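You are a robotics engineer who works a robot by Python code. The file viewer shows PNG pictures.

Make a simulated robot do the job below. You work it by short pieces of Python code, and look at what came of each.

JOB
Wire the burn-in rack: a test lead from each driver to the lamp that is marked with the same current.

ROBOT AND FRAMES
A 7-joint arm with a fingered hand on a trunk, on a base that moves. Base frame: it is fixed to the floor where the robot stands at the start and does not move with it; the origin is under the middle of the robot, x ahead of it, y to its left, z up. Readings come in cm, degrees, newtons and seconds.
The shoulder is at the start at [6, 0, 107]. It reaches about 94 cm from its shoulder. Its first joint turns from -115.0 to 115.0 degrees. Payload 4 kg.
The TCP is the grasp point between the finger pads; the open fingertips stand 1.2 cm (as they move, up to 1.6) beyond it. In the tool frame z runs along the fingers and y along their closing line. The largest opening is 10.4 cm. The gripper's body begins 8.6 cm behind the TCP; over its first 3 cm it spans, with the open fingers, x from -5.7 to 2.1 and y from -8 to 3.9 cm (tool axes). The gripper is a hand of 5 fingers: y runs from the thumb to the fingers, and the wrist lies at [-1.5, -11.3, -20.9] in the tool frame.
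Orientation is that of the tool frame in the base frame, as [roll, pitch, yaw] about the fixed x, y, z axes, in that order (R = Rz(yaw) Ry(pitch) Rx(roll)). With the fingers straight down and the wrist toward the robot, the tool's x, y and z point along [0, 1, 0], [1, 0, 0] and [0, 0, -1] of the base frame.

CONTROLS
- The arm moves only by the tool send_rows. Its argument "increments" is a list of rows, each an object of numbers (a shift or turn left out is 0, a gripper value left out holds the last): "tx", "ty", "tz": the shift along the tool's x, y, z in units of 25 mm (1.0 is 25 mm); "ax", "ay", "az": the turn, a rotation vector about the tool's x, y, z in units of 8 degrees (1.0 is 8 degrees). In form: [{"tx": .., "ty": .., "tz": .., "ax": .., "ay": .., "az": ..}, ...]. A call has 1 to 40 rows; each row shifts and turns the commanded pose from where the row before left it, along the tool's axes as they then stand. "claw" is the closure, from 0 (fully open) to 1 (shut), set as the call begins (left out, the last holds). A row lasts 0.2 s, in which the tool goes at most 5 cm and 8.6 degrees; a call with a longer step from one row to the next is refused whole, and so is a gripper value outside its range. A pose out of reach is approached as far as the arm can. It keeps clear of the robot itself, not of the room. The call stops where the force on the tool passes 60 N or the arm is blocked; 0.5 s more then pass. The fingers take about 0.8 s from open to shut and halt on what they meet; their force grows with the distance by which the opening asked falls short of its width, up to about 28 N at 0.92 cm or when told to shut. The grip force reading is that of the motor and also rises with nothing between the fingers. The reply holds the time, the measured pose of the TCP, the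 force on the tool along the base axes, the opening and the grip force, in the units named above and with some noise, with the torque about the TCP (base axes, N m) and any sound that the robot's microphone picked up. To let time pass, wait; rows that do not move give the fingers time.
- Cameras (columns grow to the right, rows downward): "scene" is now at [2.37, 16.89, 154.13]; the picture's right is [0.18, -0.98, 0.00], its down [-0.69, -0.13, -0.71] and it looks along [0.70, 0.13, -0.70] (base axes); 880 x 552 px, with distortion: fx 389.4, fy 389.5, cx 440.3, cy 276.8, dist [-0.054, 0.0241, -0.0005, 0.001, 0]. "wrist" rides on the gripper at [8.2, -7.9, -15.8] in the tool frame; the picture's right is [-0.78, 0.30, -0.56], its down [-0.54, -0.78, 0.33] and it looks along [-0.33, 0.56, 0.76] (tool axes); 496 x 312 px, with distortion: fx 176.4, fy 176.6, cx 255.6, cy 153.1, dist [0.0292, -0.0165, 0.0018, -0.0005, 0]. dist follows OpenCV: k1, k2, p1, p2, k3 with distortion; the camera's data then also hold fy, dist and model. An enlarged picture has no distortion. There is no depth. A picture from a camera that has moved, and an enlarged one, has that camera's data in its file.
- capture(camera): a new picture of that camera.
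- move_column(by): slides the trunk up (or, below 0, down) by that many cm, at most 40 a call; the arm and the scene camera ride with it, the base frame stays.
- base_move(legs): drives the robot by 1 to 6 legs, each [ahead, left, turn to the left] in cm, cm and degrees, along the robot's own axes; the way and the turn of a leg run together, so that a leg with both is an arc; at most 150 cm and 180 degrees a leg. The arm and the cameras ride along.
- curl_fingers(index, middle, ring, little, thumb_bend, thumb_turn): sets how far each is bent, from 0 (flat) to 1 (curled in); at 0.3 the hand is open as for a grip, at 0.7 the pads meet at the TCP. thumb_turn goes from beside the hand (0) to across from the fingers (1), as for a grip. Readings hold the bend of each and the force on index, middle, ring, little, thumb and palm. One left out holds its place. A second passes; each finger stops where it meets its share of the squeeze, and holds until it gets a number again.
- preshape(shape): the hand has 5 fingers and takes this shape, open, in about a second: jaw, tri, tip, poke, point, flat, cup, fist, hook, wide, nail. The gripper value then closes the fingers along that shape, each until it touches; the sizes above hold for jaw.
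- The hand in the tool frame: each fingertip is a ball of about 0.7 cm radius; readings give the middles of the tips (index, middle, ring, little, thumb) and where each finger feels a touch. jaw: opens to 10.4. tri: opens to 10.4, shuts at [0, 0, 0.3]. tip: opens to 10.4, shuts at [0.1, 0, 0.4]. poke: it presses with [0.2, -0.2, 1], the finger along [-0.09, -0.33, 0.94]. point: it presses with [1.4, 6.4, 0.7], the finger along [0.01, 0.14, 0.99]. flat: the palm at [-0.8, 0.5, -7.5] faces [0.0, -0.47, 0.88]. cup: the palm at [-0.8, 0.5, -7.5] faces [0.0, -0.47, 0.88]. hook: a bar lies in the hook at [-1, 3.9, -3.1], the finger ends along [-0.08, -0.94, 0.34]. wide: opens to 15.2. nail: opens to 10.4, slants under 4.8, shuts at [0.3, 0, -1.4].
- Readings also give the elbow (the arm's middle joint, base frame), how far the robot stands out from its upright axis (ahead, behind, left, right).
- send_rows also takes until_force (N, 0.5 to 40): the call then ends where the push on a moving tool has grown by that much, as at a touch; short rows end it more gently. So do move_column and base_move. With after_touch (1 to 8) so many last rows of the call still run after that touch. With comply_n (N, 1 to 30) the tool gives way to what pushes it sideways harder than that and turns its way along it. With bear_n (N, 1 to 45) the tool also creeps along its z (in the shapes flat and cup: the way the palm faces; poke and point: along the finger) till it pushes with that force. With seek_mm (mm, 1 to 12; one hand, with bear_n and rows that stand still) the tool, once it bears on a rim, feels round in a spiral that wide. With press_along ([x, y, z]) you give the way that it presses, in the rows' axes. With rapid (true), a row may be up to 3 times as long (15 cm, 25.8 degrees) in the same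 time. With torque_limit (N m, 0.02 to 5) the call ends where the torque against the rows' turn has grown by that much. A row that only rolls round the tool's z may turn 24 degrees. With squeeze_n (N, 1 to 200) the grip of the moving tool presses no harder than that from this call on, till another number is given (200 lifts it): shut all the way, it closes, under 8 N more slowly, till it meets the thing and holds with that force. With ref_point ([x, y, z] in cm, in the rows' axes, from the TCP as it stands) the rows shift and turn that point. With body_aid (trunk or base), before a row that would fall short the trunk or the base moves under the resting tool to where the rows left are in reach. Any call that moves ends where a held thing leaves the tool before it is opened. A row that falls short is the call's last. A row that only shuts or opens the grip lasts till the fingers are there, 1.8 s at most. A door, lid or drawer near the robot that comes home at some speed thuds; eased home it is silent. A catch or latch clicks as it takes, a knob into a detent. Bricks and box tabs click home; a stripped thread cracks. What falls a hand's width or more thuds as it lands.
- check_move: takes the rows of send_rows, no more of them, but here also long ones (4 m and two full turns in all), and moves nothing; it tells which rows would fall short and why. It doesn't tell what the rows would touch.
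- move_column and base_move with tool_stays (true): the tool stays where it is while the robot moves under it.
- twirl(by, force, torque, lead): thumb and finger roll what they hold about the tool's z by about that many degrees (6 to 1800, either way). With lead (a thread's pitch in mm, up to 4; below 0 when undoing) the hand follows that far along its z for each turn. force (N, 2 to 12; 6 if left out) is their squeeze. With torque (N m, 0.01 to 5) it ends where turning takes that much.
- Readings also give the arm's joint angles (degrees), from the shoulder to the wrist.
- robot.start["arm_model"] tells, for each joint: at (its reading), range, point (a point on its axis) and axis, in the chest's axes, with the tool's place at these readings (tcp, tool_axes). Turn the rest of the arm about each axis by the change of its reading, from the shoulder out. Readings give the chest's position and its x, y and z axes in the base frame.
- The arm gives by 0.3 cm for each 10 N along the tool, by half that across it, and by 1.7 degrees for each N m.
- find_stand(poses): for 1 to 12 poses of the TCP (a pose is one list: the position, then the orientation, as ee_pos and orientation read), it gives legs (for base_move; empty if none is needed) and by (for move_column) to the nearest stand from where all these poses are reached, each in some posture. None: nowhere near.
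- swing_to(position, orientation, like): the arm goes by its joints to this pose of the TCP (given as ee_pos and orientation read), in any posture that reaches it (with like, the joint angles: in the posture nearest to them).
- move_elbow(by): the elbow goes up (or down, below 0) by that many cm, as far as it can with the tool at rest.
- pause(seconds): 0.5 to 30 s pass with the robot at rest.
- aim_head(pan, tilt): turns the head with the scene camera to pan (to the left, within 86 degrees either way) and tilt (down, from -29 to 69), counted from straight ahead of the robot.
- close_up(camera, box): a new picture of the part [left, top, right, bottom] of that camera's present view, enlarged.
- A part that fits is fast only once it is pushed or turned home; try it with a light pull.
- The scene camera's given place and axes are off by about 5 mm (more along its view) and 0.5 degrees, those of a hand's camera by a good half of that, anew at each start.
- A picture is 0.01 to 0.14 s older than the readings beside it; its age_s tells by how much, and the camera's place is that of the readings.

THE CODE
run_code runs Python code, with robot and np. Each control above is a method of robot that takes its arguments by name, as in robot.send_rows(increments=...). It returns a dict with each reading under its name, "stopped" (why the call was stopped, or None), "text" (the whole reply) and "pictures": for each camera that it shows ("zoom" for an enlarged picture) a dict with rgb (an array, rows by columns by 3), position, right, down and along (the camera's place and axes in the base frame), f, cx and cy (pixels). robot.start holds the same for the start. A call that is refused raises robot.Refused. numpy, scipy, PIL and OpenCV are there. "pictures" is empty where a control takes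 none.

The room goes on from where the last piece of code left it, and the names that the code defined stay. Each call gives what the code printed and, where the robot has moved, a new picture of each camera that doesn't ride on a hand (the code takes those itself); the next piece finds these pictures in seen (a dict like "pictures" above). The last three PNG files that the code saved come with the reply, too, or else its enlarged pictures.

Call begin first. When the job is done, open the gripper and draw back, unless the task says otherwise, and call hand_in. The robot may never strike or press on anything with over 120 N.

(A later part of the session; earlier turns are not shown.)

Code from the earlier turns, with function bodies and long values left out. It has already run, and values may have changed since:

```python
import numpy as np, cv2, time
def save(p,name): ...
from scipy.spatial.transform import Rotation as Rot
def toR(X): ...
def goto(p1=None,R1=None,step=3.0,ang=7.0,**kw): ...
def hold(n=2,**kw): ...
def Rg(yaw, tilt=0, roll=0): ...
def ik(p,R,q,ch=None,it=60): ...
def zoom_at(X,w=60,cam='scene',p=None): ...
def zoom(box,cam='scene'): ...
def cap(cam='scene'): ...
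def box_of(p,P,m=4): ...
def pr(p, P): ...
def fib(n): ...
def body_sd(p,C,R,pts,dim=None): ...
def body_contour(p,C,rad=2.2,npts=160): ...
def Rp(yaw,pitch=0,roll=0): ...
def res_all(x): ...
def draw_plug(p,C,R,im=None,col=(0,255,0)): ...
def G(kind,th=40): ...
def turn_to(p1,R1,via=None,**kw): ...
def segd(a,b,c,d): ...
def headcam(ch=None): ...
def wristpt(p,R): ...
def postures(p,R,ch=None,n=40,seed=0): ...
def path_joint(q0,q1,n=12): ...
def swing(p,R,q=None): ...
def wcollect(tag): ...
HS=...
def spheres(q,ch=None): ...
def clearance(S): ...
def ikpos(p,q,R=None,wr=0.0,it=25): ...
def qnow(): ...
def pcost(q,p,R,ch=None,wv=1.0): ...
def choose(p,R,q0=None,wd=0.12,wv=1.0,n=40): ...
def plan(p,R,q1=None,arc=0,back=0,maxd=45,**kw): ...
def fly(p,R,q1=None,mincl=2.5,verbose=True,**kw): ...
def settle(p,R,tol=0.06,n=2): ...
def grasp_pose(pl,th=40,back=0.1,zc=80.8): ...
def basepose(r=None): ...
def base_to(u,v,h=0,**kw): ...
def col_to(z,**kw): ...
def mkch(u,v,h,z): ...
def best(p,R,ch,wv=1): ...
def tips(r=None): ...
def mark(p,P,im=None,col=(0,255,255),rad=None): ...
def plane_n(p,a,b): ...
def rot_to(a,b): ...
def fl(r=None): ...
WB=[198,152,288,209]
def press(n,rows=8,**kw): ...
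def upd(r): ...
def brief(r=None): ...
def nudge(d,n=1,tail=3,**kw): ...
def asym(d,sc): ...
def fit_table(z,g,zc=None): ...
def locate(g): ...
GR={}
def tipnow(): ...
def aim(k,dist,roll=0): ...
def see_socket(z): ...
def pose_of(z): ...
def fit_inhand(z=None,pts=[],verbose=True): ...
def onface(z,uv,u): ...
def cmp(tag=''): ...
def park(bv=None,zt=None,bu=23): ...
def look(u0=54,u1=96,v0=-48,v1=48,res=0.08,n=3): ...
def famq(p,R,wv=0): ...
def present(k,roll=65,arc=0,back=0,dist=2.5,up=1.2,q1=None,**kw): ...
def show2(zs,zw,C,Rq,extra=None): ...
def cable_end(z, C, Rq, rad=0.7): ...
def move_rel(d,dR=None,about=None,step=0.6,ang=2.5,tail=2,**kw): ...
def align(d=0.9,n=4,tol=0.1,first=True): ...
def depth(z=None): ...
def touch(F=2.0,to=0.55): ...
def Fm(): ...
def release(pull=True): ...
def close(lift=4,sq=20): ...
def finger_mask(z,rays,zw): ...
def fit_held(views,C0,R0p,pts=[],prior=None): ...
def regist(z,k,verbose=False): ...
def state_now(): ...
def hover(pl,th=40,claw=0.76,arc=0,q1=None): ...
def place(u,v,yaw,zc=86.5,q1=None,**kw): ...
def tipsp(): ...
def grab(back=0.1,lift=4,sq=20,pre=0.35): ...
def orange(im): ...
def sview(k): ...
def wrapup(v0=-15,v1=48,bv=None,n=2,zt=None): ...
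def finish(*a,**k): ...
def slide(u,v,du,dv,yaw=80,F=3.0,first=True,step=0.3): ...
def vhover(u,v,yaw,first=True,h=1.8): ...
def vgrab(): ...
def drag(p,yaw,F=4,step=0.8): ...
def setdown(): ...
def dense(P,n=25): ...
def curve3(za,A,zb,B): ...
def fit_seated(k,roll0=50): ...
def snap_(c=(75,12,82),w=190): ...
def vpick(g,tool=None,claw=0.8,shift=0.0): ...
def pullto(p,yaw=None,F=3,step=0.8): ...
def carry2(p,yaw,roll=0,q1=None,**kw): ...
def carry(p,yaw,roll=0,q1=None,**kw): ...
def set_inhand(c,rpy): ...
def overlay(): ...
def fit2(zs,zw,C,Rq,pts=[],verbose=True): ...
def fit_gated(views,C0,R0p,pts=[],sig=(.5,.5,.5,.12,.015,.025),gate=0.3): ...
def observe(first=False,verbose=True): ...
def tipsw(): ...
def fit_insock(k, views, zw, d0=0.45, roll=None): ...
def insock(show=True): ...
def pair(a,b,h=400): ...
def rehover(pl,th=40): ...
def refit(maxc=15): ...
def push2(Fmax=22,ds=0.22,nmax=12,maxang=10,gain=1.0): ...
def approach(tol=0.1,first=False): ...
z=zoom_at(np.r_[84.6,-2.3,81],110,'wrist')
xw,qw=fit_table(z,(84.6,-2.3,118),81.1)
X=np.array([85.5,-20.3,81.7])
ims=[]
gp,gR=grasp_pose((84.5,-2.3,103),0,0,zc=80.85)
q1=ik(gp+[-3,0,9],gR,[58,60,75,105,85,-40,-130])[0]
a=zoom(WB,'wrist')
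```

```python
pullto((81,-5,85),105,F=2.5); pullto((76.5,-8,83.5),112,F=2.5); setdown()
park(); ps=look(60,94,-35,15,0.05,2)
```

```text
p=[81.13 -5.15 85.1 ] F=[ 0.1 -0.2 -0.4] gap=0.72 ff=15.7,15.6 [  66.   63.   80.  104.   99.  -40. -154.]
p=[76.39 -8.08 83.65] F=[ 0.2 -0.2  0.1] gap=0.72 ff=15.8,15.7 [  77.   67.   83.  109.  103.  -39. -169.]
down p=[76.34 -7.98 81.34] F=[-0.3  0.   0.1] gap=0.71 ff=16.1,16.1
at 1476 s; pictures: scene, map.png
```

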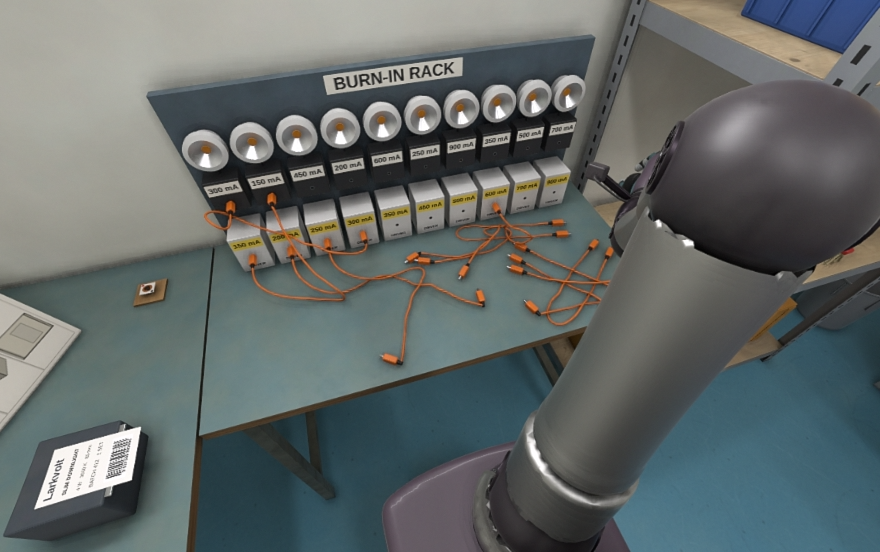

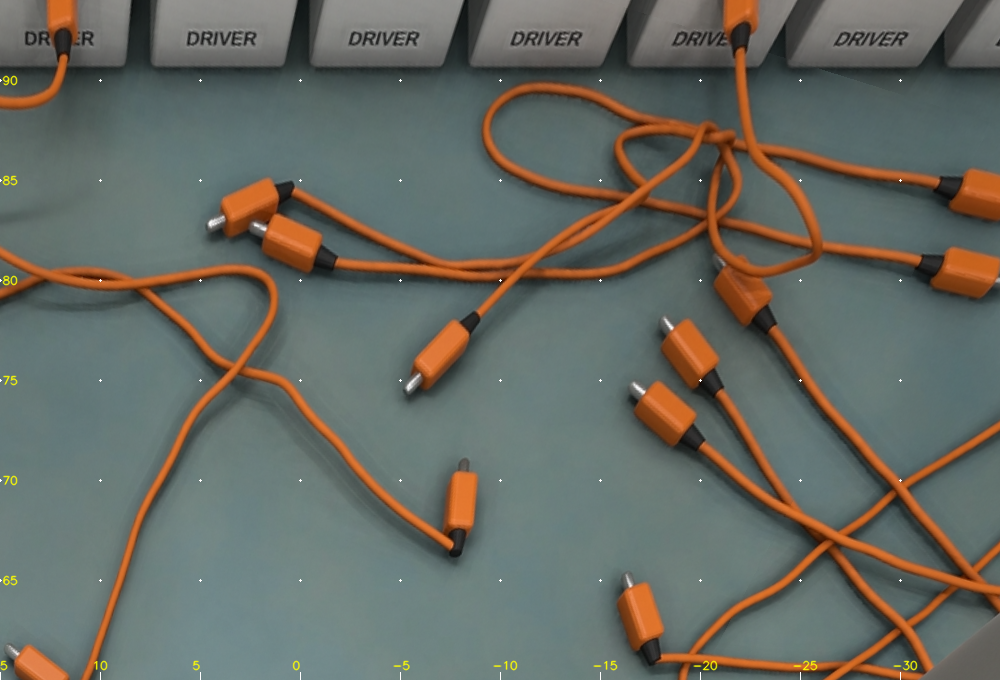

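```python
X=np.array([86,-20.6,81.7]); ims=[]; VW=[]
for i,p in enumerate(([84,-38,87],[83,-31,86],[80,-14,86])):
    R=Rg(90,0); p=np.array(p,float)
    if i==0: fly(p,R,famq(p,R))
    else: goto(p,R,step=2.5)
    hold(2); z=zoom_at(X,50,'wrist'); ims.append(z['rgb']); VW.append(zoom_at(X,220,'wrist')); print(toR(z['position']),np.round(qnow()))
save({'rgb':np.hstack([cv2.resize(i,None,fx=1.3,fy=1.3,interpolation=cv2.INTER_CUBIC) for i in ims])},'w.png')
save({'rgb':np.hstack([cv2.resize(z['rgb'],None,fx=1.3,fy=1.3,interpolation=cv2.INTER_CUBIC) for z in VW])},'p.png')
```

```text
fly 3 clear 3.1 low 85.7 [  27.   55.  -33.   61. -114.  -55.  105.]
[ 76.26 -30.8  102.5 ] [  28.   55.  -32.   61. -115.  -55.  105.]
[ 75.38 -23.56 101.43] [  20.   47.  -30.   77. -113.  -47.  101.]
[ 72.62  -6.62 101.11] [   1.   32.  -29.  102. -111.  -29.  102.]
at 1486 s; pictures: scene, w.png, p.png
```

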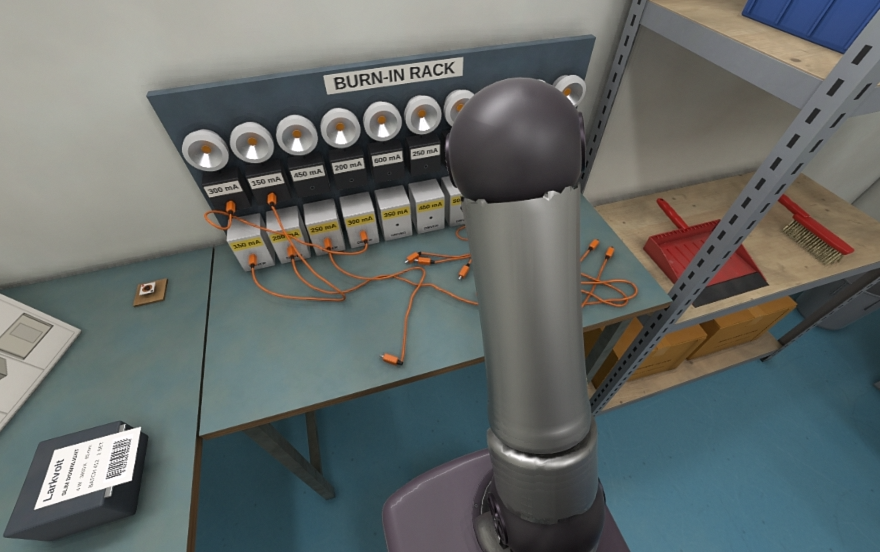

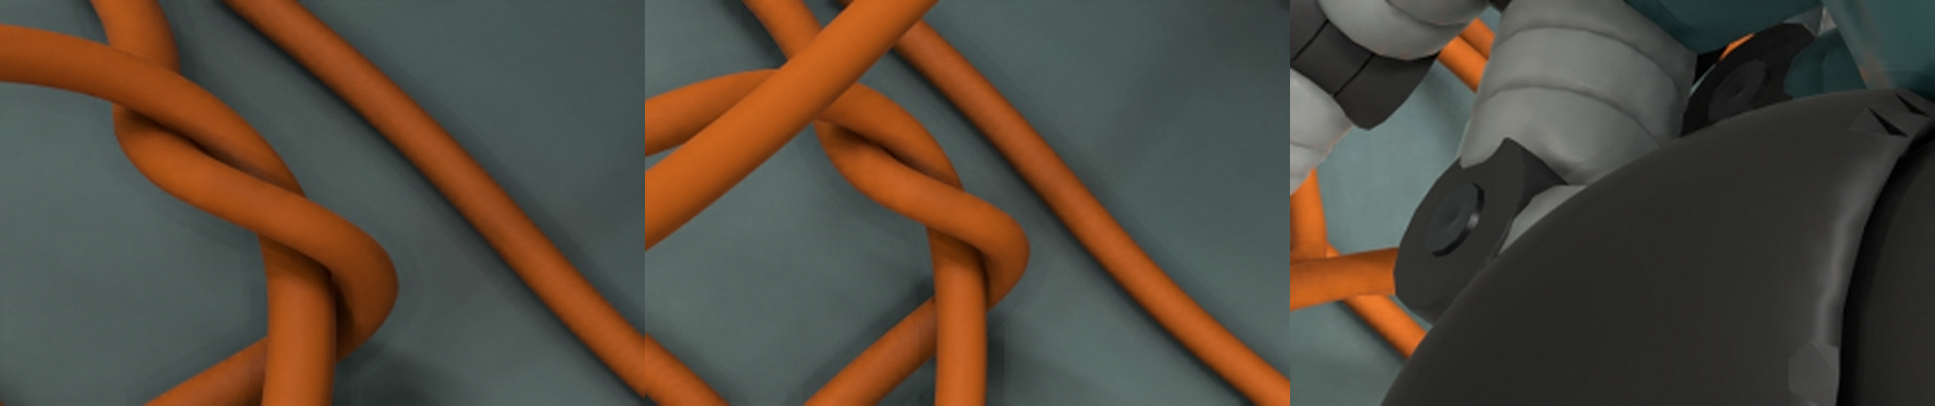

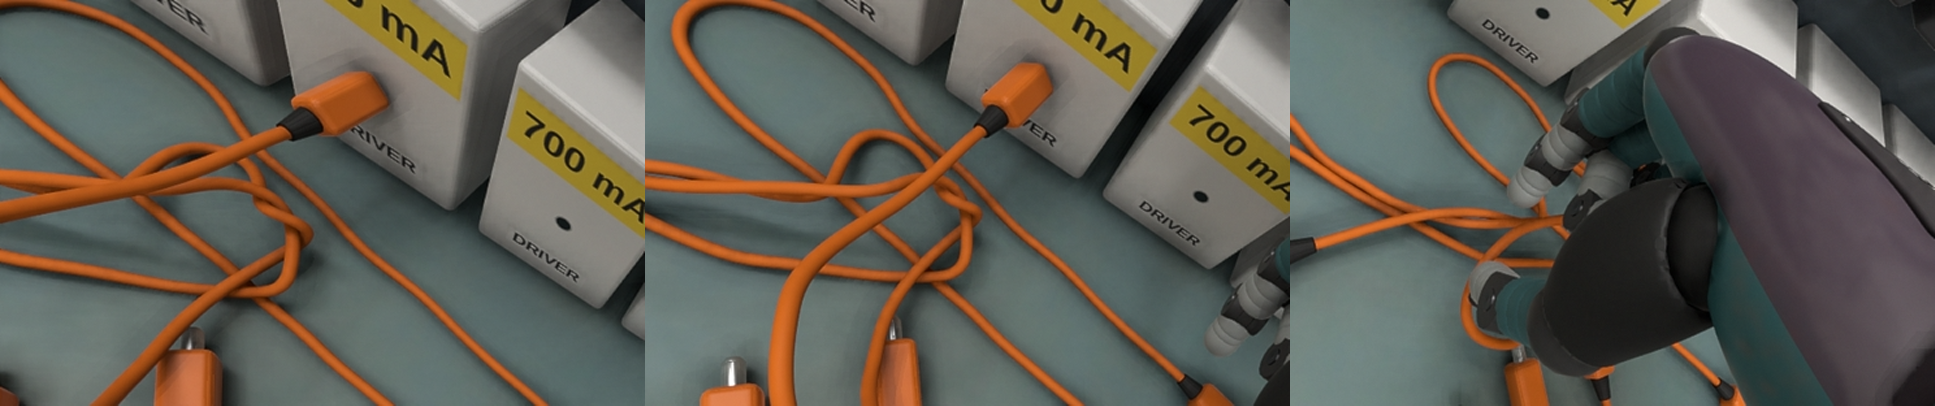

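```python
park(8); x=locate((69,-8.1,-3)); hover(x,40); grab(back=0.3); refit()
carry2((70,-3,93),0,20); print(base_to(23,16)); carry2((72,10,99),0,50); refit()
upd(robot.aim_head(pan=-8,tilt=48)); save(zoom_at(np.array([78,12,86.]),300),'z.png')
```

```text
base [22.94  7.18 -0.05]
locate [68.68 -7.96 -5.7 ] 0.74
fly 2 clear 8.9 low 88.9 [ 30.  11.  25. 135.  82. -42.   8.]
wrist fit [68.81 -7.88 -4.8 ] 0.64 d [0.13 0.07 0.9 ] [ 27.  26.  23. 136.  64. -50.  27.]
touch p=[68.11 -8.14 81.22] F=[-0.   0.7  1.4] gap=2.43 ff=0.6,1.2
pre p=[67.99 -8.07 81.15] F=[0.6 0.6 4. ] gap=2.29 ff=2.1,2.1 [ 0.22 -1.91 -0.28  0.15  2.04 -0.18]
closed p=[67.98 -8.08 81.13] F=[-0.   0.3  3.9] gap=0.0 ff=22.8,24.2
in hand [ 0.73  0.33 -0.6 ] rpy [-4.  0.  7.] cost 6 mid [ 0.36  0.24 -0.27] lag [0.09 0.03 0.08]
[ 0.41 -0.88 -0.32  0.31  1.36 -0.23]
in hand [ 0.68  0.38 -0.58] rpy [-5. -0.  6.] cost 5 mid [ 0.38  0.22 -0.24] lag [ 0.1   0.03 -0.07]
lifted p=[68.12 -8.21 85.31] F=[ 0.2  0.1 -0.2] gap=0.0 ff=10.7,10.9 [ 0.45 -0.92 -0.26  0.31  1.36 -0.23]
in hand [ 0.68  0.38 -0.58] rpy [-6. -0.  7.] cost 5 mid [ 0.38  0.22 -0.24] lag [ 0.1   0.03 -0.07]
fly 3 clear 4.4 low 84.4 [ 35.   1.  25. 130. 127. -20. -34.]
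p=[69.99 -3.02 92.99] F=[-0.2 -0.  -0.3] gap=0.0 ff=10.8,10.8
[22.83 15.75  0.25]
fly 5 clear 11.9 low 91.9 [ 93.  55. 108. 119. 116. -58. -26.]
p=[72.03 10.02 98.95] F=[ 0.  -0.2 -1.1] gap=0.0 ff=10.9,10.8
in hand [ 0.65  0.42 -0.58] rpy [-2. -0.  5.] cost 7 mid [ 0.38  0.22 -0.24] lag [ 0.01 -0.08  0.22]
at 1526 s; pictures: scene, g.png, z.png
```

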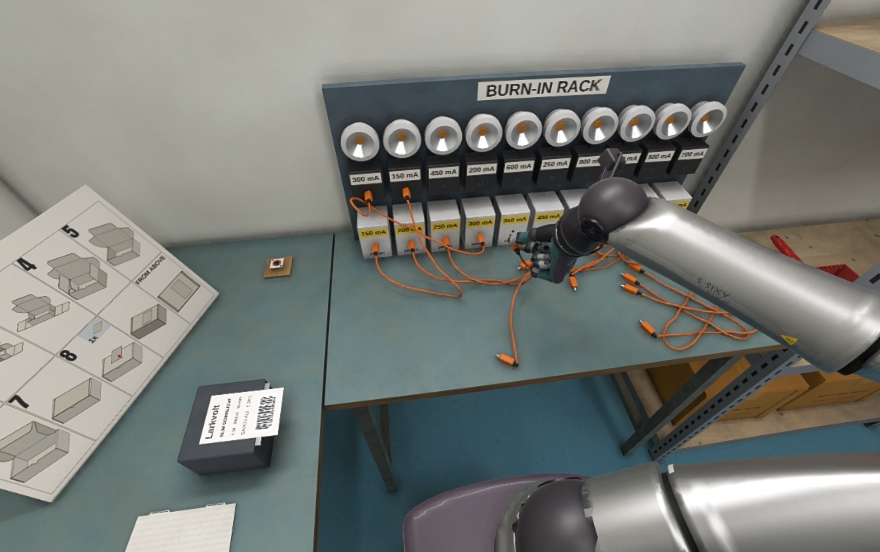

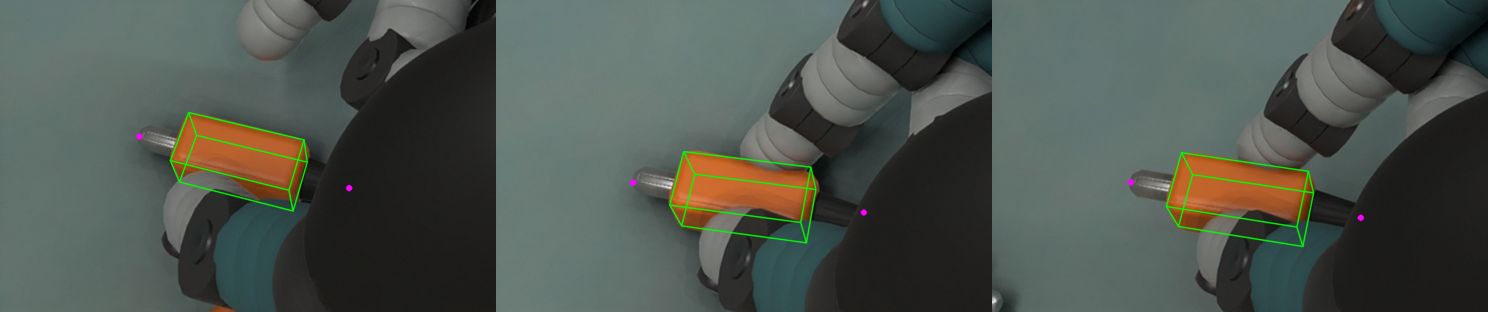

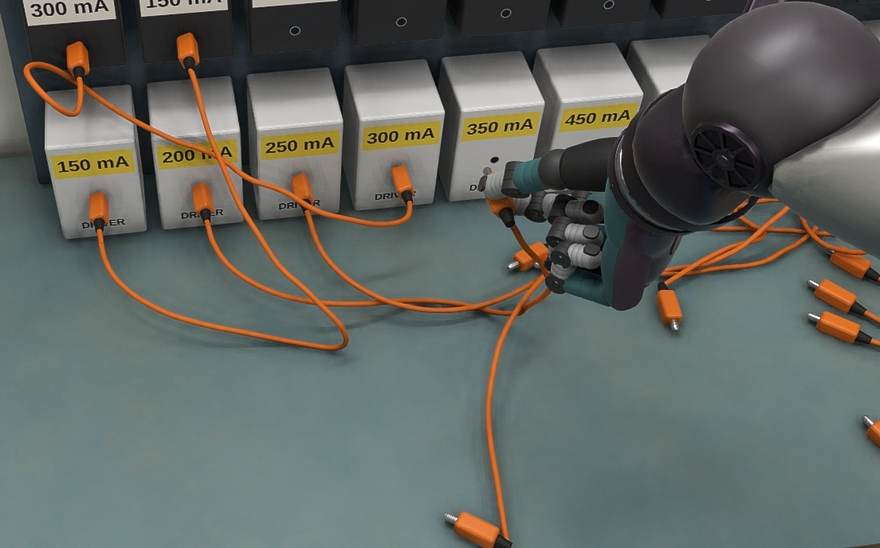

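```python
for yw in (-30,-50,-70,-100):
    gp,gR=grasp_pose((64,-1,yw),40,zc=80.95); q=famq(gp,gR); print(yw,np.round(q),round(pcost(q,gp,gR,wv=0)))
carry2((67,1,93),-15,20); print(base_to(23,7))
im=place(64,-1.5,-45); park(); look(54,94,-25,35,0.06,2)
```

```text
-30 [ 27.  34.  30. 133.  87. -66.  33.] 53
-50 [ 23.  39.  30. 122. 106. -76.  34.] 7
-70 [ 18.  42.  24. 109. 123. -82.  35.] 0
-100 [ 18.  50.  19.  91. 143. -93.  41.] 43
fly 2 clear 11.8 low 91.8 [ 96.  33.  98. 132.  96. -59.  -5.]
p=[66.99  1.09 92.93] F=[ 0.3 -0.3 -0.3] gap=0.03 ff=11.9,11.8
[23.06  7.39  0.15]
fly 3 clear 5.5 low 85.5 [ 12.  29.  33. 122. 118. -80.  29.]
placed p=[63.64 -1.27 81.3 ] F=[ 0.1 -0.4  0.6] gap=0.03 ff=12.6,12.5
at 1552 s; pictures: scene, map.png
```

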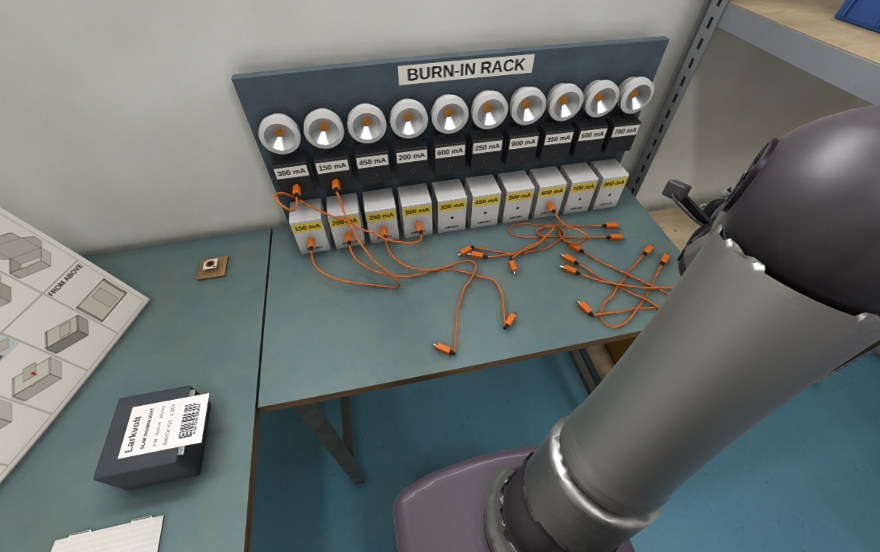

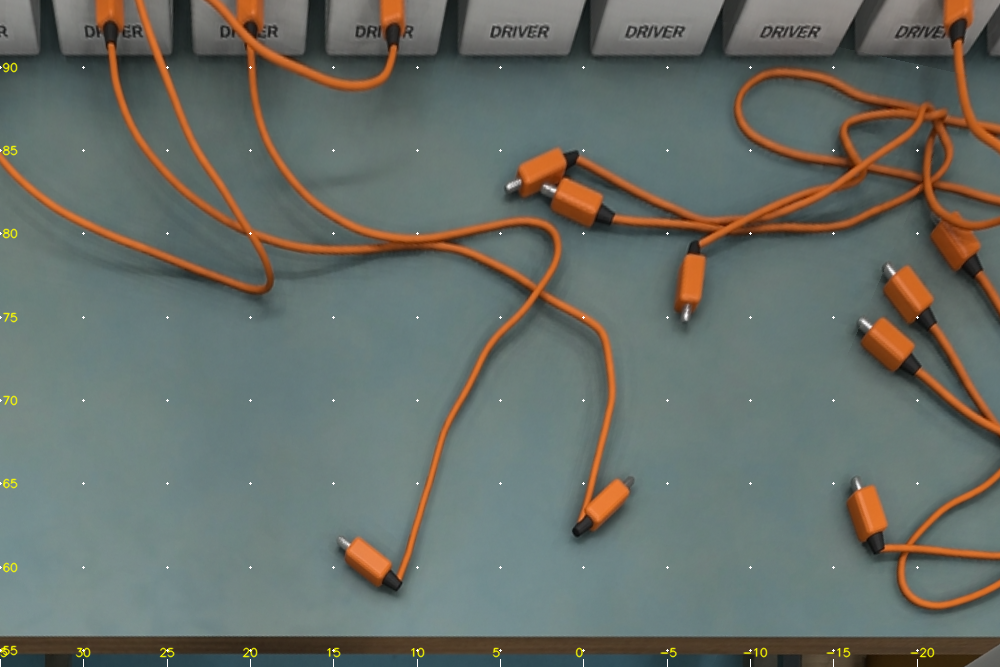

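```python
vpick(np.array([76.9,-6.4,172]),tool=172,claw=0.78)
pullto((72,-9.5,84),160,F=2.5); pullto((68.5,-11.5,83),150,F=2.5); setdown()
park(); look(54,94,-30,20,0.05,2)
```

```text
locate [ 76.95  -6.37 173.03] 0.88
fly 3 clear 7.9 low 87.9 [  16.   42.  -20.   76. -134.  -86.   52.]
wrist [ 76.92  -6.66 172.58] 0.68
touch p=[76.95 -6.38 81.15] F=[ 0.3  0.7 -0.2] gap=2.33 ff=0.0,0.0
closed p=[76.95 -6.38 81.15] F=[0.1 0.4 0. ] gap=0.65 ff=19.4,19.5
p=[72.12 -9.6  83.91] F=[0.2 0.  0.1] gap=0.65 ff=19.5,19.4 [  20.   41.  -22.   89. -129.  -76.   47.]
p=[ 68.52 -11.3   83.2 ] F=[ 0.3 -0.  -0.4] gap=0.64 ff=19.0,18.9 [  22.   37.  -24.   98. -125.  -70.   46.]
down p=[ 68.39 -11.25  81.29] F=[ 0.5  0.3 -0.4] gap=0.49 ff=18.9,19.0
at 1589 s; pictures: scene, map.png
```

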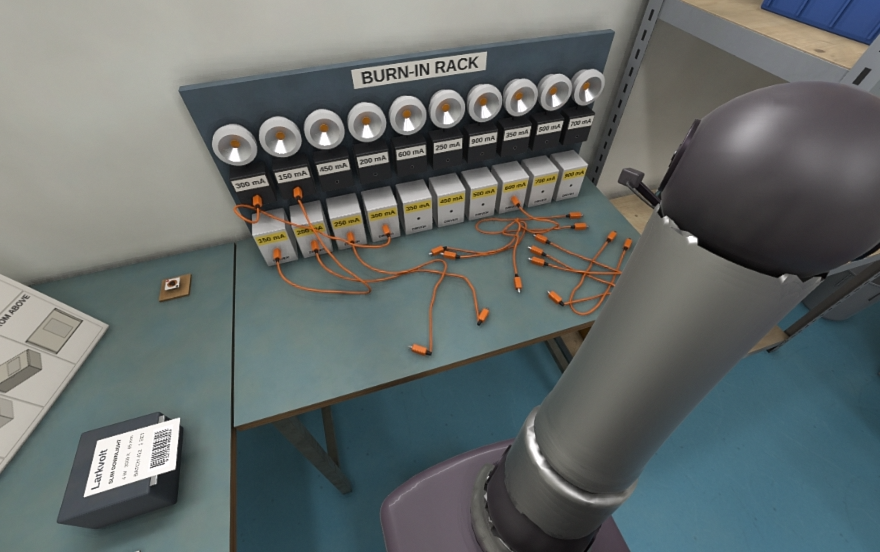

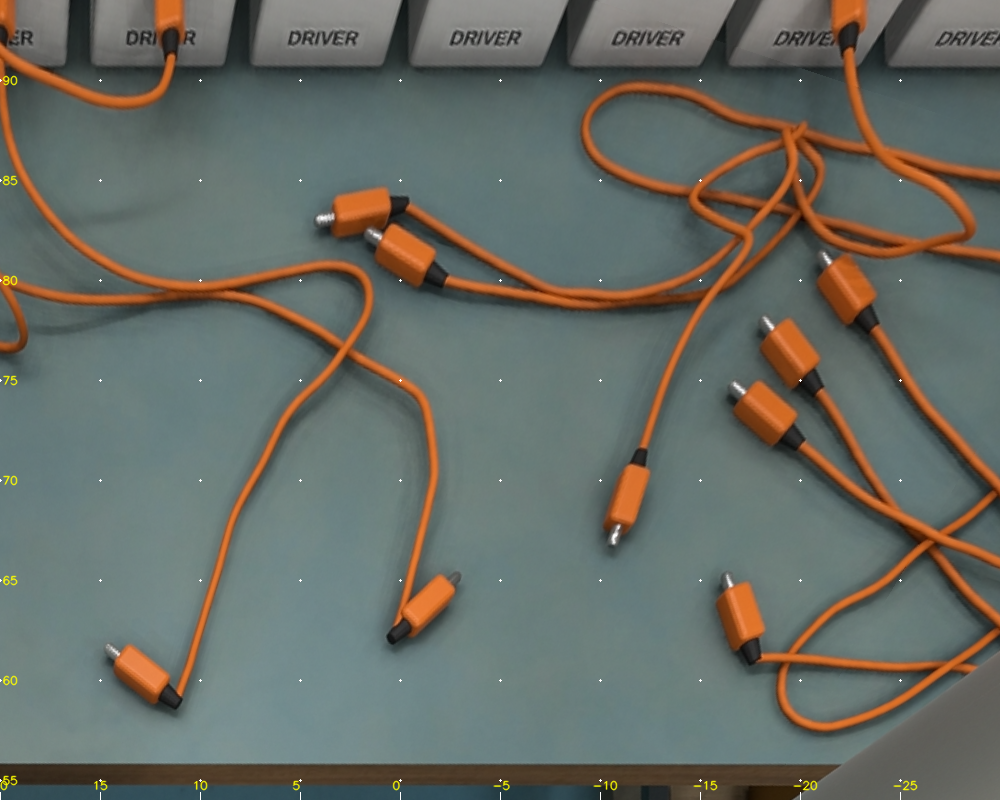

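```python
vpick(np.array([81.2,-0.2,55]),tool=55,claw=0.81,shift=-0.15)
pullto((78,-3,83.5),75,F=2.5); pullto((74.5,-5.8,83),95,F=2.5); setdown()
park(); look(54,94,-30,20,0.05,2)
x=locate((83.4,1.9,100))
for th in (30,35,40):
    gp,gR=grasp_pose(x,th,0.3,zc=80.95); q=famq(gp,gR); S=spheres(q); S[:,2]=np.maximum(S[:,2],86); print(th,np.round(q),np.round(clearance(S)[:12],1))
```

```text
locate [81.18 -0.21 57.6 ] 1.0
fly 3 clear 6.8 low 87.9 [  33.   28.   35.  104.  114.  -35. -102.]
wrist [81.06 -0.21 56.81] 0.71
touch p=[81.28 -0.41 81.48] F=[-0.2 -0.   1.9] gap=1.97 ff=0.0,0.0
Traceback (most recent call last):
  File "code167", line 1, in <module>
    vpick(np.array([81.2,-0.2,55]),tool=55,claw=0.81,shift=-0.15)
    ~~~~~^^^^^^^^^^^^^^^^^^^^^^^^^^^^^^^^^^^^^^^^^^^^^^^^^^^^^^^^
  File "code101", line 9, in vpick
    vgrab(); nudge([0,0,2],n=3,tail=0)
    ~~~~~^^
  File "code82", line 4, in vgrab
    if pose()[0][2]>81.42: save(zoom(WB,'wrist'),'w.png'); raise Exception('touched high')
                                                           ^^^^^^^^^^^^^^^^^^^^^^^^^^^^^^^
Exception: touched high
at 1601 s; pictures: scene, w.png
```

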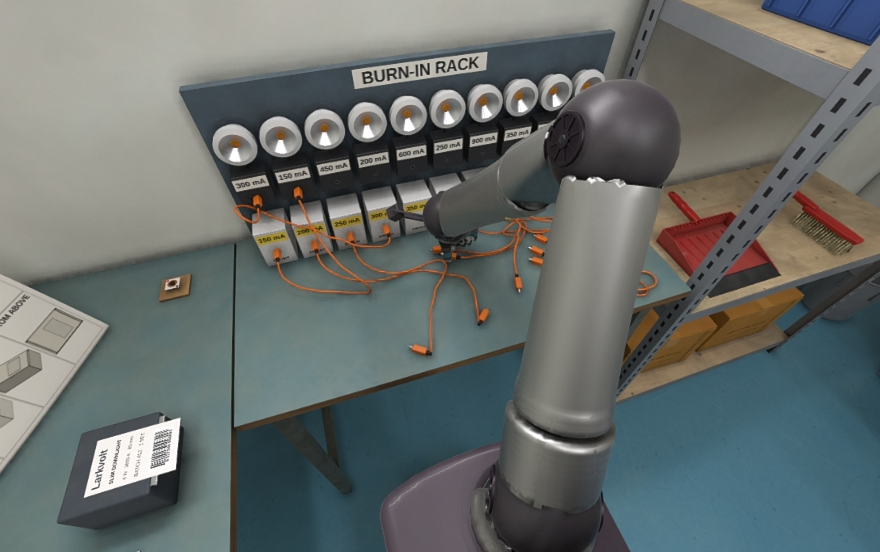

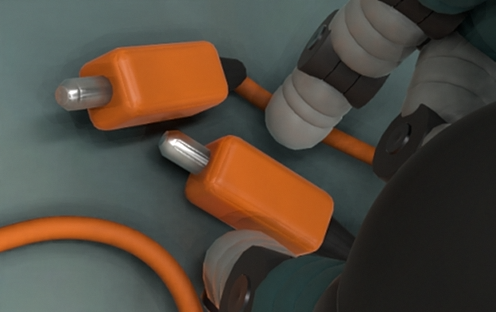

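```python
nudge([0,0,0.3],tail=1); hold(4,claw=0.86); print(brief(),tipsp().ravel())
r=nudge([0,0,-0.9],n=8,tail=0,until_force=3); hold(2); print('touch',brief()); a=zoom(WB,'wrist')
hold(6,claw=1.0,squeeze_n=8); r=hold(4,claw=1.0,squeeze_n=18); print('closed',brief()); nudge([-0.5,-0.3,2],n=3,tail=1); print(brief())
save({'rgb':pair(a,zoom(WB,'wrist'))},'w.png')
```

```text
p=[81.2  -0.56 81.6 ] F=[0.3 0.1 0.8] gap=1.42 ff=1.2,1.0 [ 0.08 -1.23 -0.36 -0.07  1.39 -0.15]
touch p=[81.28 -0.46 81.35] F=[-0.3 -0.2  0.5] gap=1.08 ff=0.7,0.7
closed p=[81.28 -0.46 81.34] F=[-0.  -0.2  0.1] gap=0.91 ff=15.7,15.9
p=[80.73 -0.75 83.41] F=[ 0.   0.3 -0.2] gap=0.9 ff=15.8,15.7
at 1610 s; pictures: scene, w.png
```

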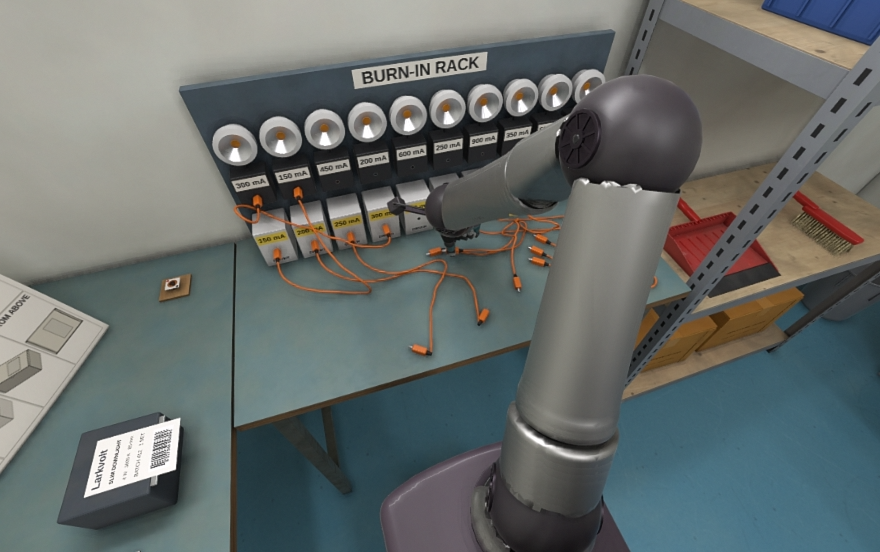

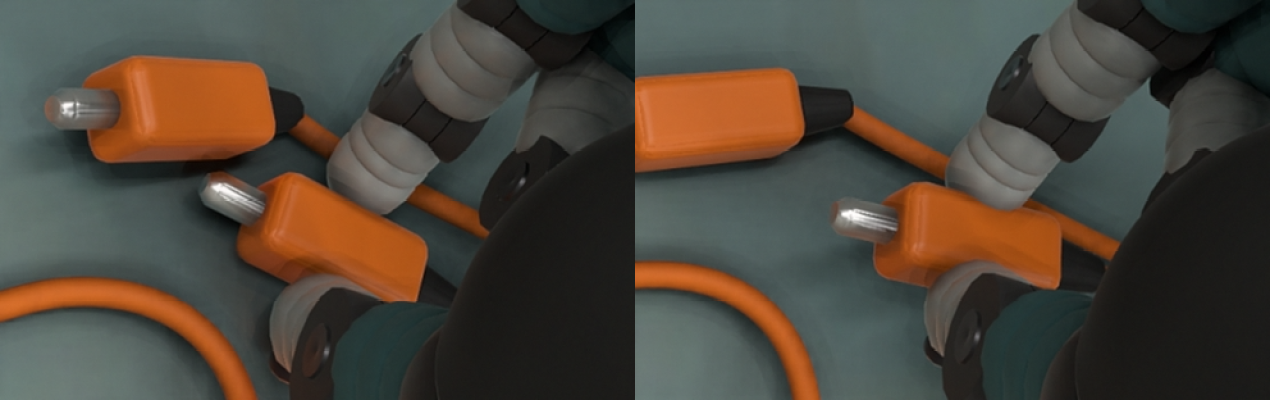

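```python
pullto((78,-3,83.5),75,F=2.5); pullto((74.5,-5.8,83),92,F=2.5); setdown()
park(); look(54,94,-30,20,0.05,2)
x=locate((83.4,1.9,100))
for th in (30,35,40):
    gp,gR=grasp_pose(x,th,0.3,zc=80.95); q=famq(gp,gR); S=spheres(q); S[:,2]=np.maximum(S[:,2],86); print(th,np.round(q),np.round(clearance(S)[:12],1))
```

```text
p=[77.92 -3.11 83.51] F=[ 0.3  0.3 -0.2] gap=0.9 ff=15.8,15.7 [  40.   30.   32.  113.   99.  -15. -106.]
p=[74.54 -5.63 82.79] F=[ 0.  -0.1  0.1] gap=0.9 ff=15.8,15.8 [  69.   39.   56.  115.  113.  -14. -149.]
down p=[74.59 -5.77 81.43] F=[ 0.1 -0.   0.5] gap=0.88 ff=16.5,16.6
locate [83.05  2.38 87.41] 0.97
30 [ 21.  41.  -2.  99. -99. -37. 103.] [ 5.   4.2  4.7  3.6  4.2  4.7  4.6  7.5 10.2 13.  16.7 16.4]
35 [  32.   44.   11.   98. -105.  -35.  106.] [ 5.   4.3  4.7  3.6  4.3  4.7  4.   6.8  9.3 11.9 16.6 15.9]
40 [  39.   47.   19.   97. -109.  -35.  108.] [ 5.   4.3  4.7  3.7  4.3  4.7  3.3  5.9  8.3 10.7 16.5 15.2]
at 1632 s; pictures: scene, map.png
```

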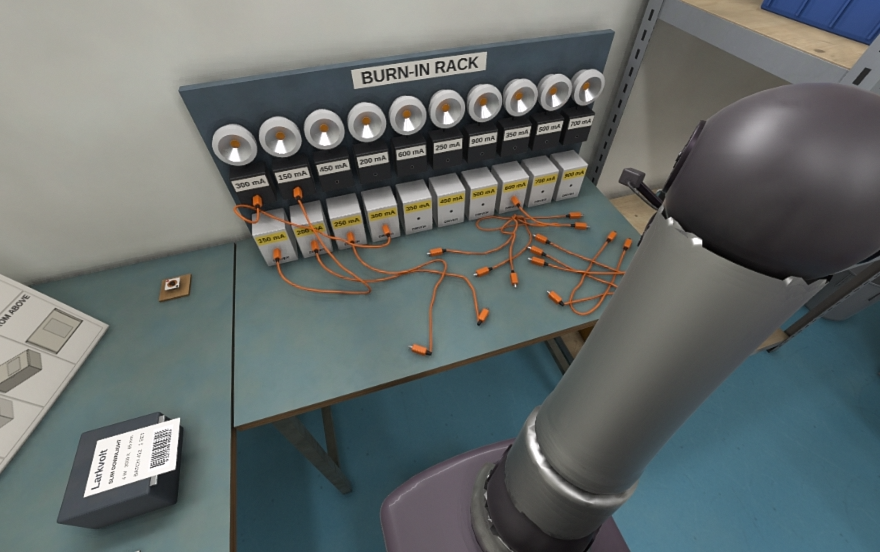

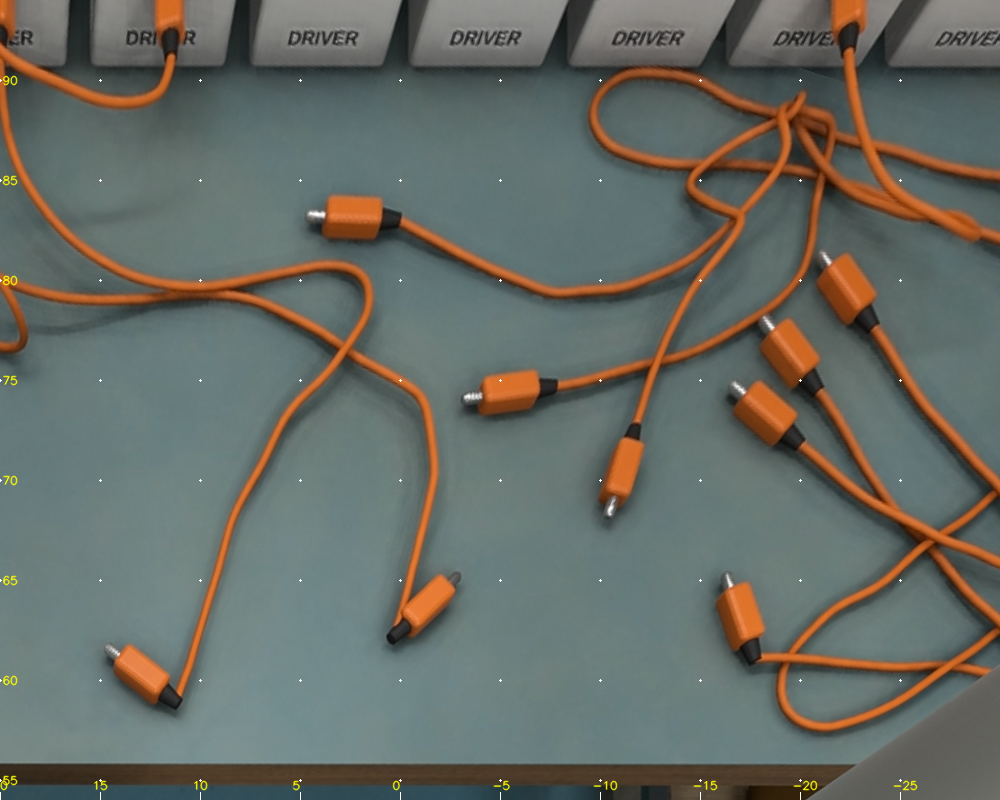

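```python
def sols(p,R):
    out=[]
    for q3 in (0,20,40,60,80,100):
        for q5 in (-100,-30,30,100):
            for q6 in (-45,45):
                q,e=ik(p,R,[q3*0.7+5,45+q3/4,q3,105,q5,q6,0 if q6<0 else -60])
                if e<1e-3 and not any(np.abs(q-o[1]).max()<15 for o in out): out.append((pcost(q,p,R,wv=0),q))
    return sorted(out,key=lambda o:o[0])
gp,gR=grasp_pose(x,40,0.3,zc=80.95)
for c,q in sols(gp,gR)[:12]: print(round(c),np.round(q))
GR['th']=40; set_inhand([0.6,0.25,-0.6],[0,0,4]); p,R=aim(4,2.5,58); print('pres',np.round(famq(p,R,1)))
```

```text
0 [ 18.  46. -10.  97. -92. -50. 104.]
0 [  36.   46.   14.   97. -106.  -38.  107.]
0 [ 36.  47.  15.  97.  74.  38. -73.]
0 [ 17.  46. -11.  97.  88.  51. -76.]
21 [  47.   50.   29.   97. -118.  -30.  113.]
25 [ 73.  83.  78.  97. -59.  29.  23.]
31 [ 74.  98.  92.  97. -80.  43.  32.]
35 [ 51.  52.  36.  97.  53.  26. -62.]
53 [ 70.  74.  69.  97. -38.  22.   8.]
55 [  74.   91.   86.   97.  108.  -37. -151.]
57 [ 58.  57.  47.  97.  34.  21. -48.]
65 [ 67.  68.  63.  97. -17.  19.  -8.]
pres [ 61.  62.  72. 102. 108. -39. -21.]
at 1632 s; pictures: none, as the robot has not moved
```

```python
hover(x,40,claw=0.78,q1=np.array([36,40,15,97,74,40,-73.])); grab(back=0.3); refit()
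R=Rg(0,40,50); p=np.array([80,1,89.]); fly(p,R,ik(p,R,[65,55,75,110,108,-39,-21])[0],maxd=15); print(brief()); refit()
print(base_to(23,10)); upd(robot.aim_head(pan=-10,tilt=50))
save(zoom_at(np.array([82,-5,84.]),260),'z.png')
```

```text
fly 2 clear 4.7 low 88.7 [ 34.  35.  11.  97.  66.  43. -58.]
wrist fit [82.89  2.34 88.08] 0.61 d [-0.17 -0.04  0.67] [ 35.  44.  14.  98.  74.  38. -71.]
touch p=[83.09  1.8  81.25] F=[ 0.1 -0.3  1.6] gap=2.43 ff=1.6,0.1
pre p=[83.08  1.77 81.24] F=[ 0.4 -0.4  4.5] gap=2.19 ff=2.1,2.8 [ 0.25 -1.76 -0.36  0.21  1.96 -0.15]
closed p=[83.07  1.72 81.17] F=[-0.5 -0.   3. ] gap=0.64 ff=23.0,20.4
in hand [ 0.57 -0.   -0.6 ] rpy [-4. -0.  3.] cost 6 mid [ 0.42 -0.01 -0.15] lag [ 0.02 -0.06 -0.05]
[ 0.41 -1.1  -0.19  0.42  1.08 -0.12]
in hand [ 0.54  0.08 -0.63] rpy [-3. -0.  2.] cost 5 mid [ 0.34  0.03 -0.2 ] lag [ 0.04 -0.08 -0.14]
lifted p=[83.11  1.73 85.28] F=[-0.2  0.1 -0.2] gap=0.53 ff=9.1,9.0 [ 0.41 -1.1  -0.19  0.28  1.17 -0.21]
in hand [ 0.54  0.08 -0.63] rpy [-3. -0.  2.] cost 5 mid [ 0.34  0.03 -0.2 ] lag [ 0.04 -0.08 -0.14]
fly 6 clear 3.8 low 84.3 [ 73.  51.  78. 113. 107. -38. -23.]
p=[80.07  1.02 88.92] F=[-0.2 -0.1 -0.9] gap=0.62 ff=9.0,8.8
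in hand [ 0.59 -0.   -0.6 ] rpy [-6.  0.  7.] cost 14 mid [ 0.35  0.05 -0.17] lag [-0.11 -0.01 -0.04]
[23.11  9.94  0.35]
at 1658 s; pictures: scene, g.png, z.png
```

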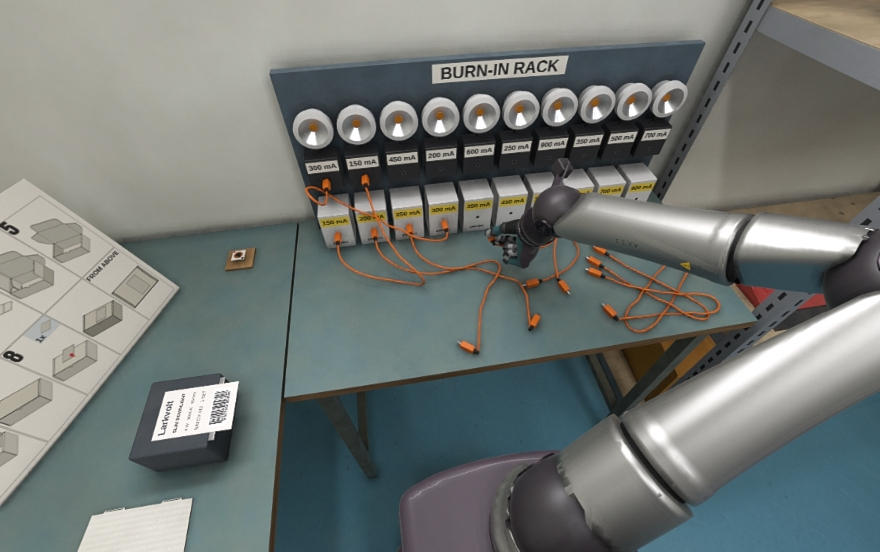

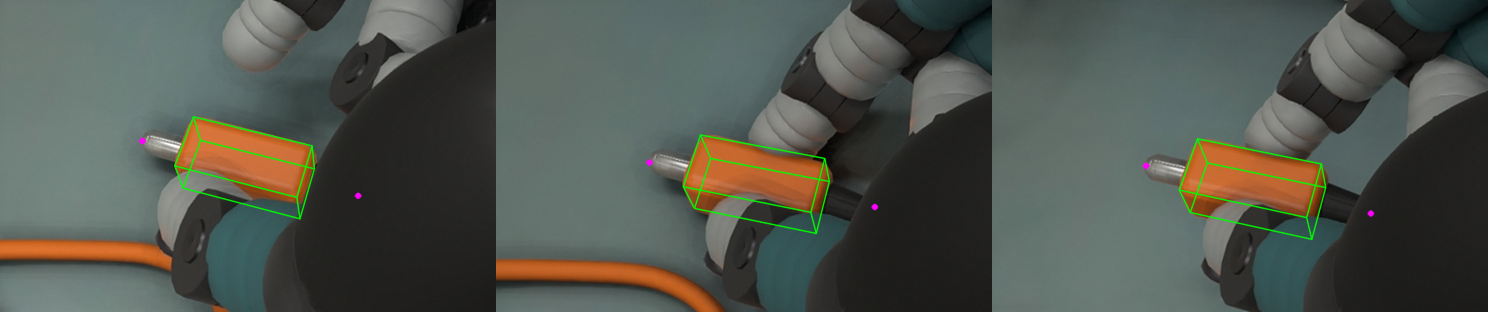

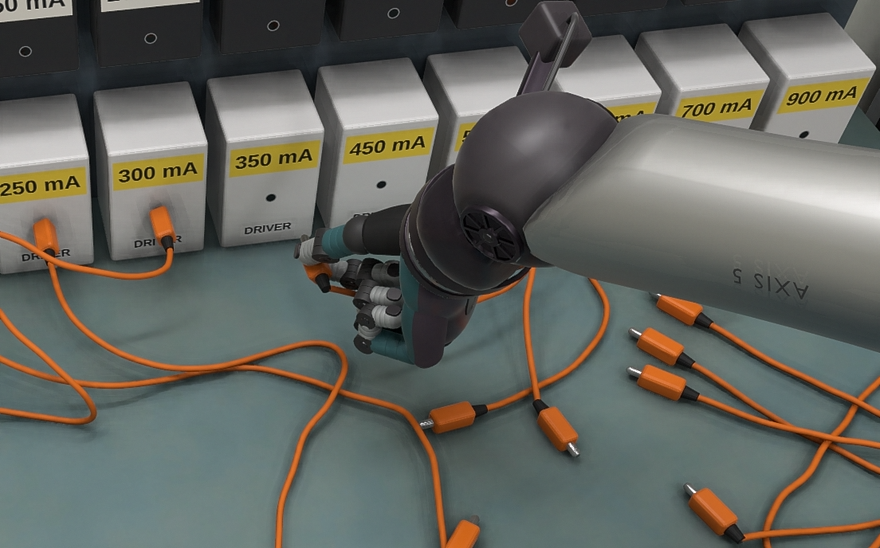

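```python
present(4,57,mincl=2,dist=2.5,up=0.6); print(approach())
```

```text
fly 1 clear 3.6 low 83.6 [ 60.  55.  66.  99. 121. -38. -29.]
p=[85.83  3.54 85.55] F=[-0.2 -0.   0.3] gap=0.65 ff=9.5,9.2
hand [ 0.58  0.06 -0.63] [-8.  0.  7.] cost 15 [0.73, 0.92] | tip-soc [-2.57 -0.04  0.78] axis [1. 0. 0.]
hand [ 0.54  0.06 -0.58] [-9.  0.  8.] cost 12 [0.79, 0.91] | tip-soc [-0.89  0.08  0.03] axis [1.   0.01 0.01]
touch depth 0.08 stopped p=[88.49  3.62 84.92] F=[-0.  -0.1 -0.1] gap=0.58 ff=9.3,9.4
True
at 1665 s; pictures: scene, w.png
```

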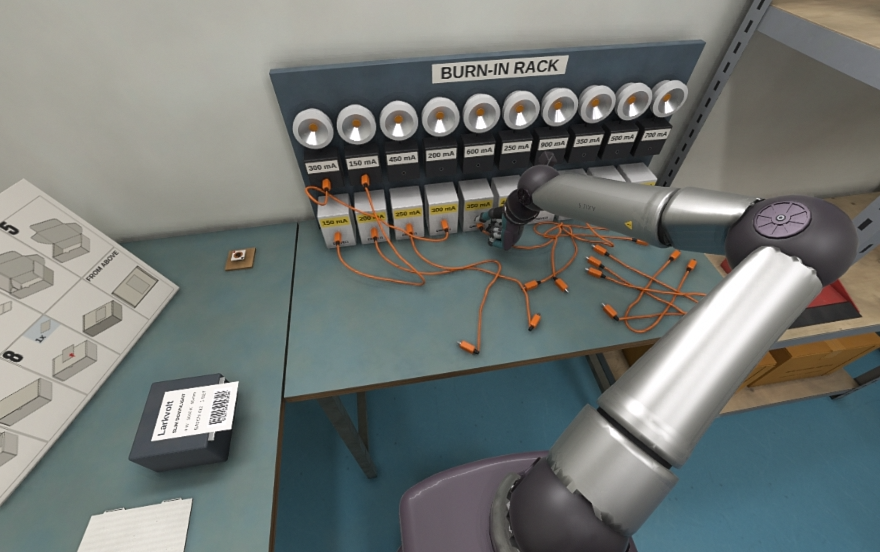

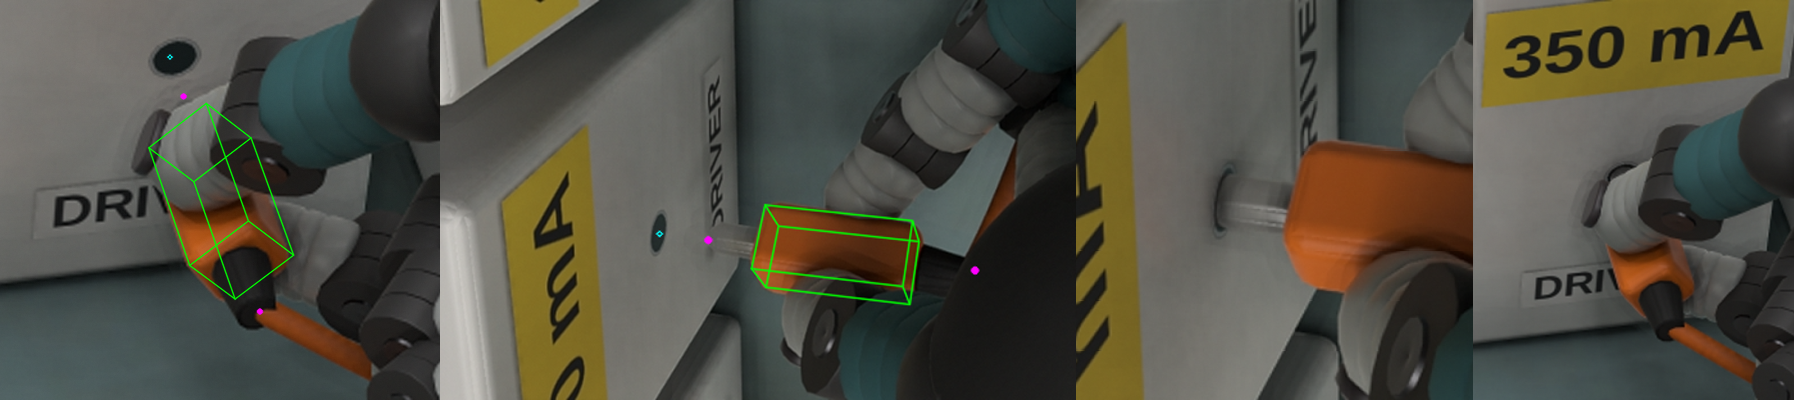

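```python
def finish(*a,**k):
    if push2():
        nudge([0.2,0,0],n=2,tail=2); print('extra',end=' '); insock(); wrapup(*a,**k); return True
    return False
print(finish(-48,20,-3,n=3))
```

```text
s 0.22 th 0 ff 19.7 19.4  | depth 0.06 yaw -1 pitch -4 roll -5 cost 15 tips [-2.15 -0.89 -0.64 -2.28  0.3   0.91] F [-2.5 -0.7 -0. ]
s 0.44 th 3 ff 21.1 21.4  | depth 0.16 yaw -3 pitch -6 roll -6 cost 25 tips [-1.96 -0.83 -0.81 -2.03  0.38  0.84] F [-5.1 -1.1  0.5]
s 0.66 th 4 ff 21.3 20.7  | depth 0.18 yaw -2 pitch -2 roll -6 cost 17 tips [-2.13 -0.93 -0.74 -2.16  0.41  0.95] F [-6.7 -1.4  0.4]
s 0.88 th 4 ff 21.5 20.0  | depth 0.46 yaw -0 pitch -3 roll -8 cost 18 tips [-2.01 -1.01 -0.74 -2.1   0.32  1.  ] F [-8.  -2.  -0.3]
s 1.10 th 6 ff 20.4 20.5  | depth 0.53 yaw 1 pitch -3 roll -10 cost 15 tips [-1.98 -1.08 -0.75 -1.99  0.25  0.99] F [-9.7 -1.2  0.5]
HEARD 1670.7 snap
s 1.32 th 6 ff 20.4 20.6 SNAP | depth 0.79 yaw 1 pitch -0 roll -12 cost 11 tips [-1.58 -1.06 -0.77 -1.6   0.27  0.97] F [-8.4 -2.1  0.2]
home p=[89.57  3.54 84.89] F=[-8.7 -1.7  1.1] gap=0.63 ff=20.5,20.3
extra depth 0.84 yaw 1 pitch 1 roll -8 cost 12 tips [-1.52 -1.02 -0.69 -1.47  0.32  0.99] F [-11.8  -2.2   1.8]
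pull p=[89.3   3.57 85.05] F=[2.7 0.1 0.2] gap=0.23 ff=19.4,19.9 depth 0.94
p=[85.99  1.81 90.55] F=[ 0.3 -0.3  0.8] gap=2.62 ff=0.0,0.1
base [22.82 -2.88  0.25]
True
at 1691 s; pictures: scene, p.png, map.png
```

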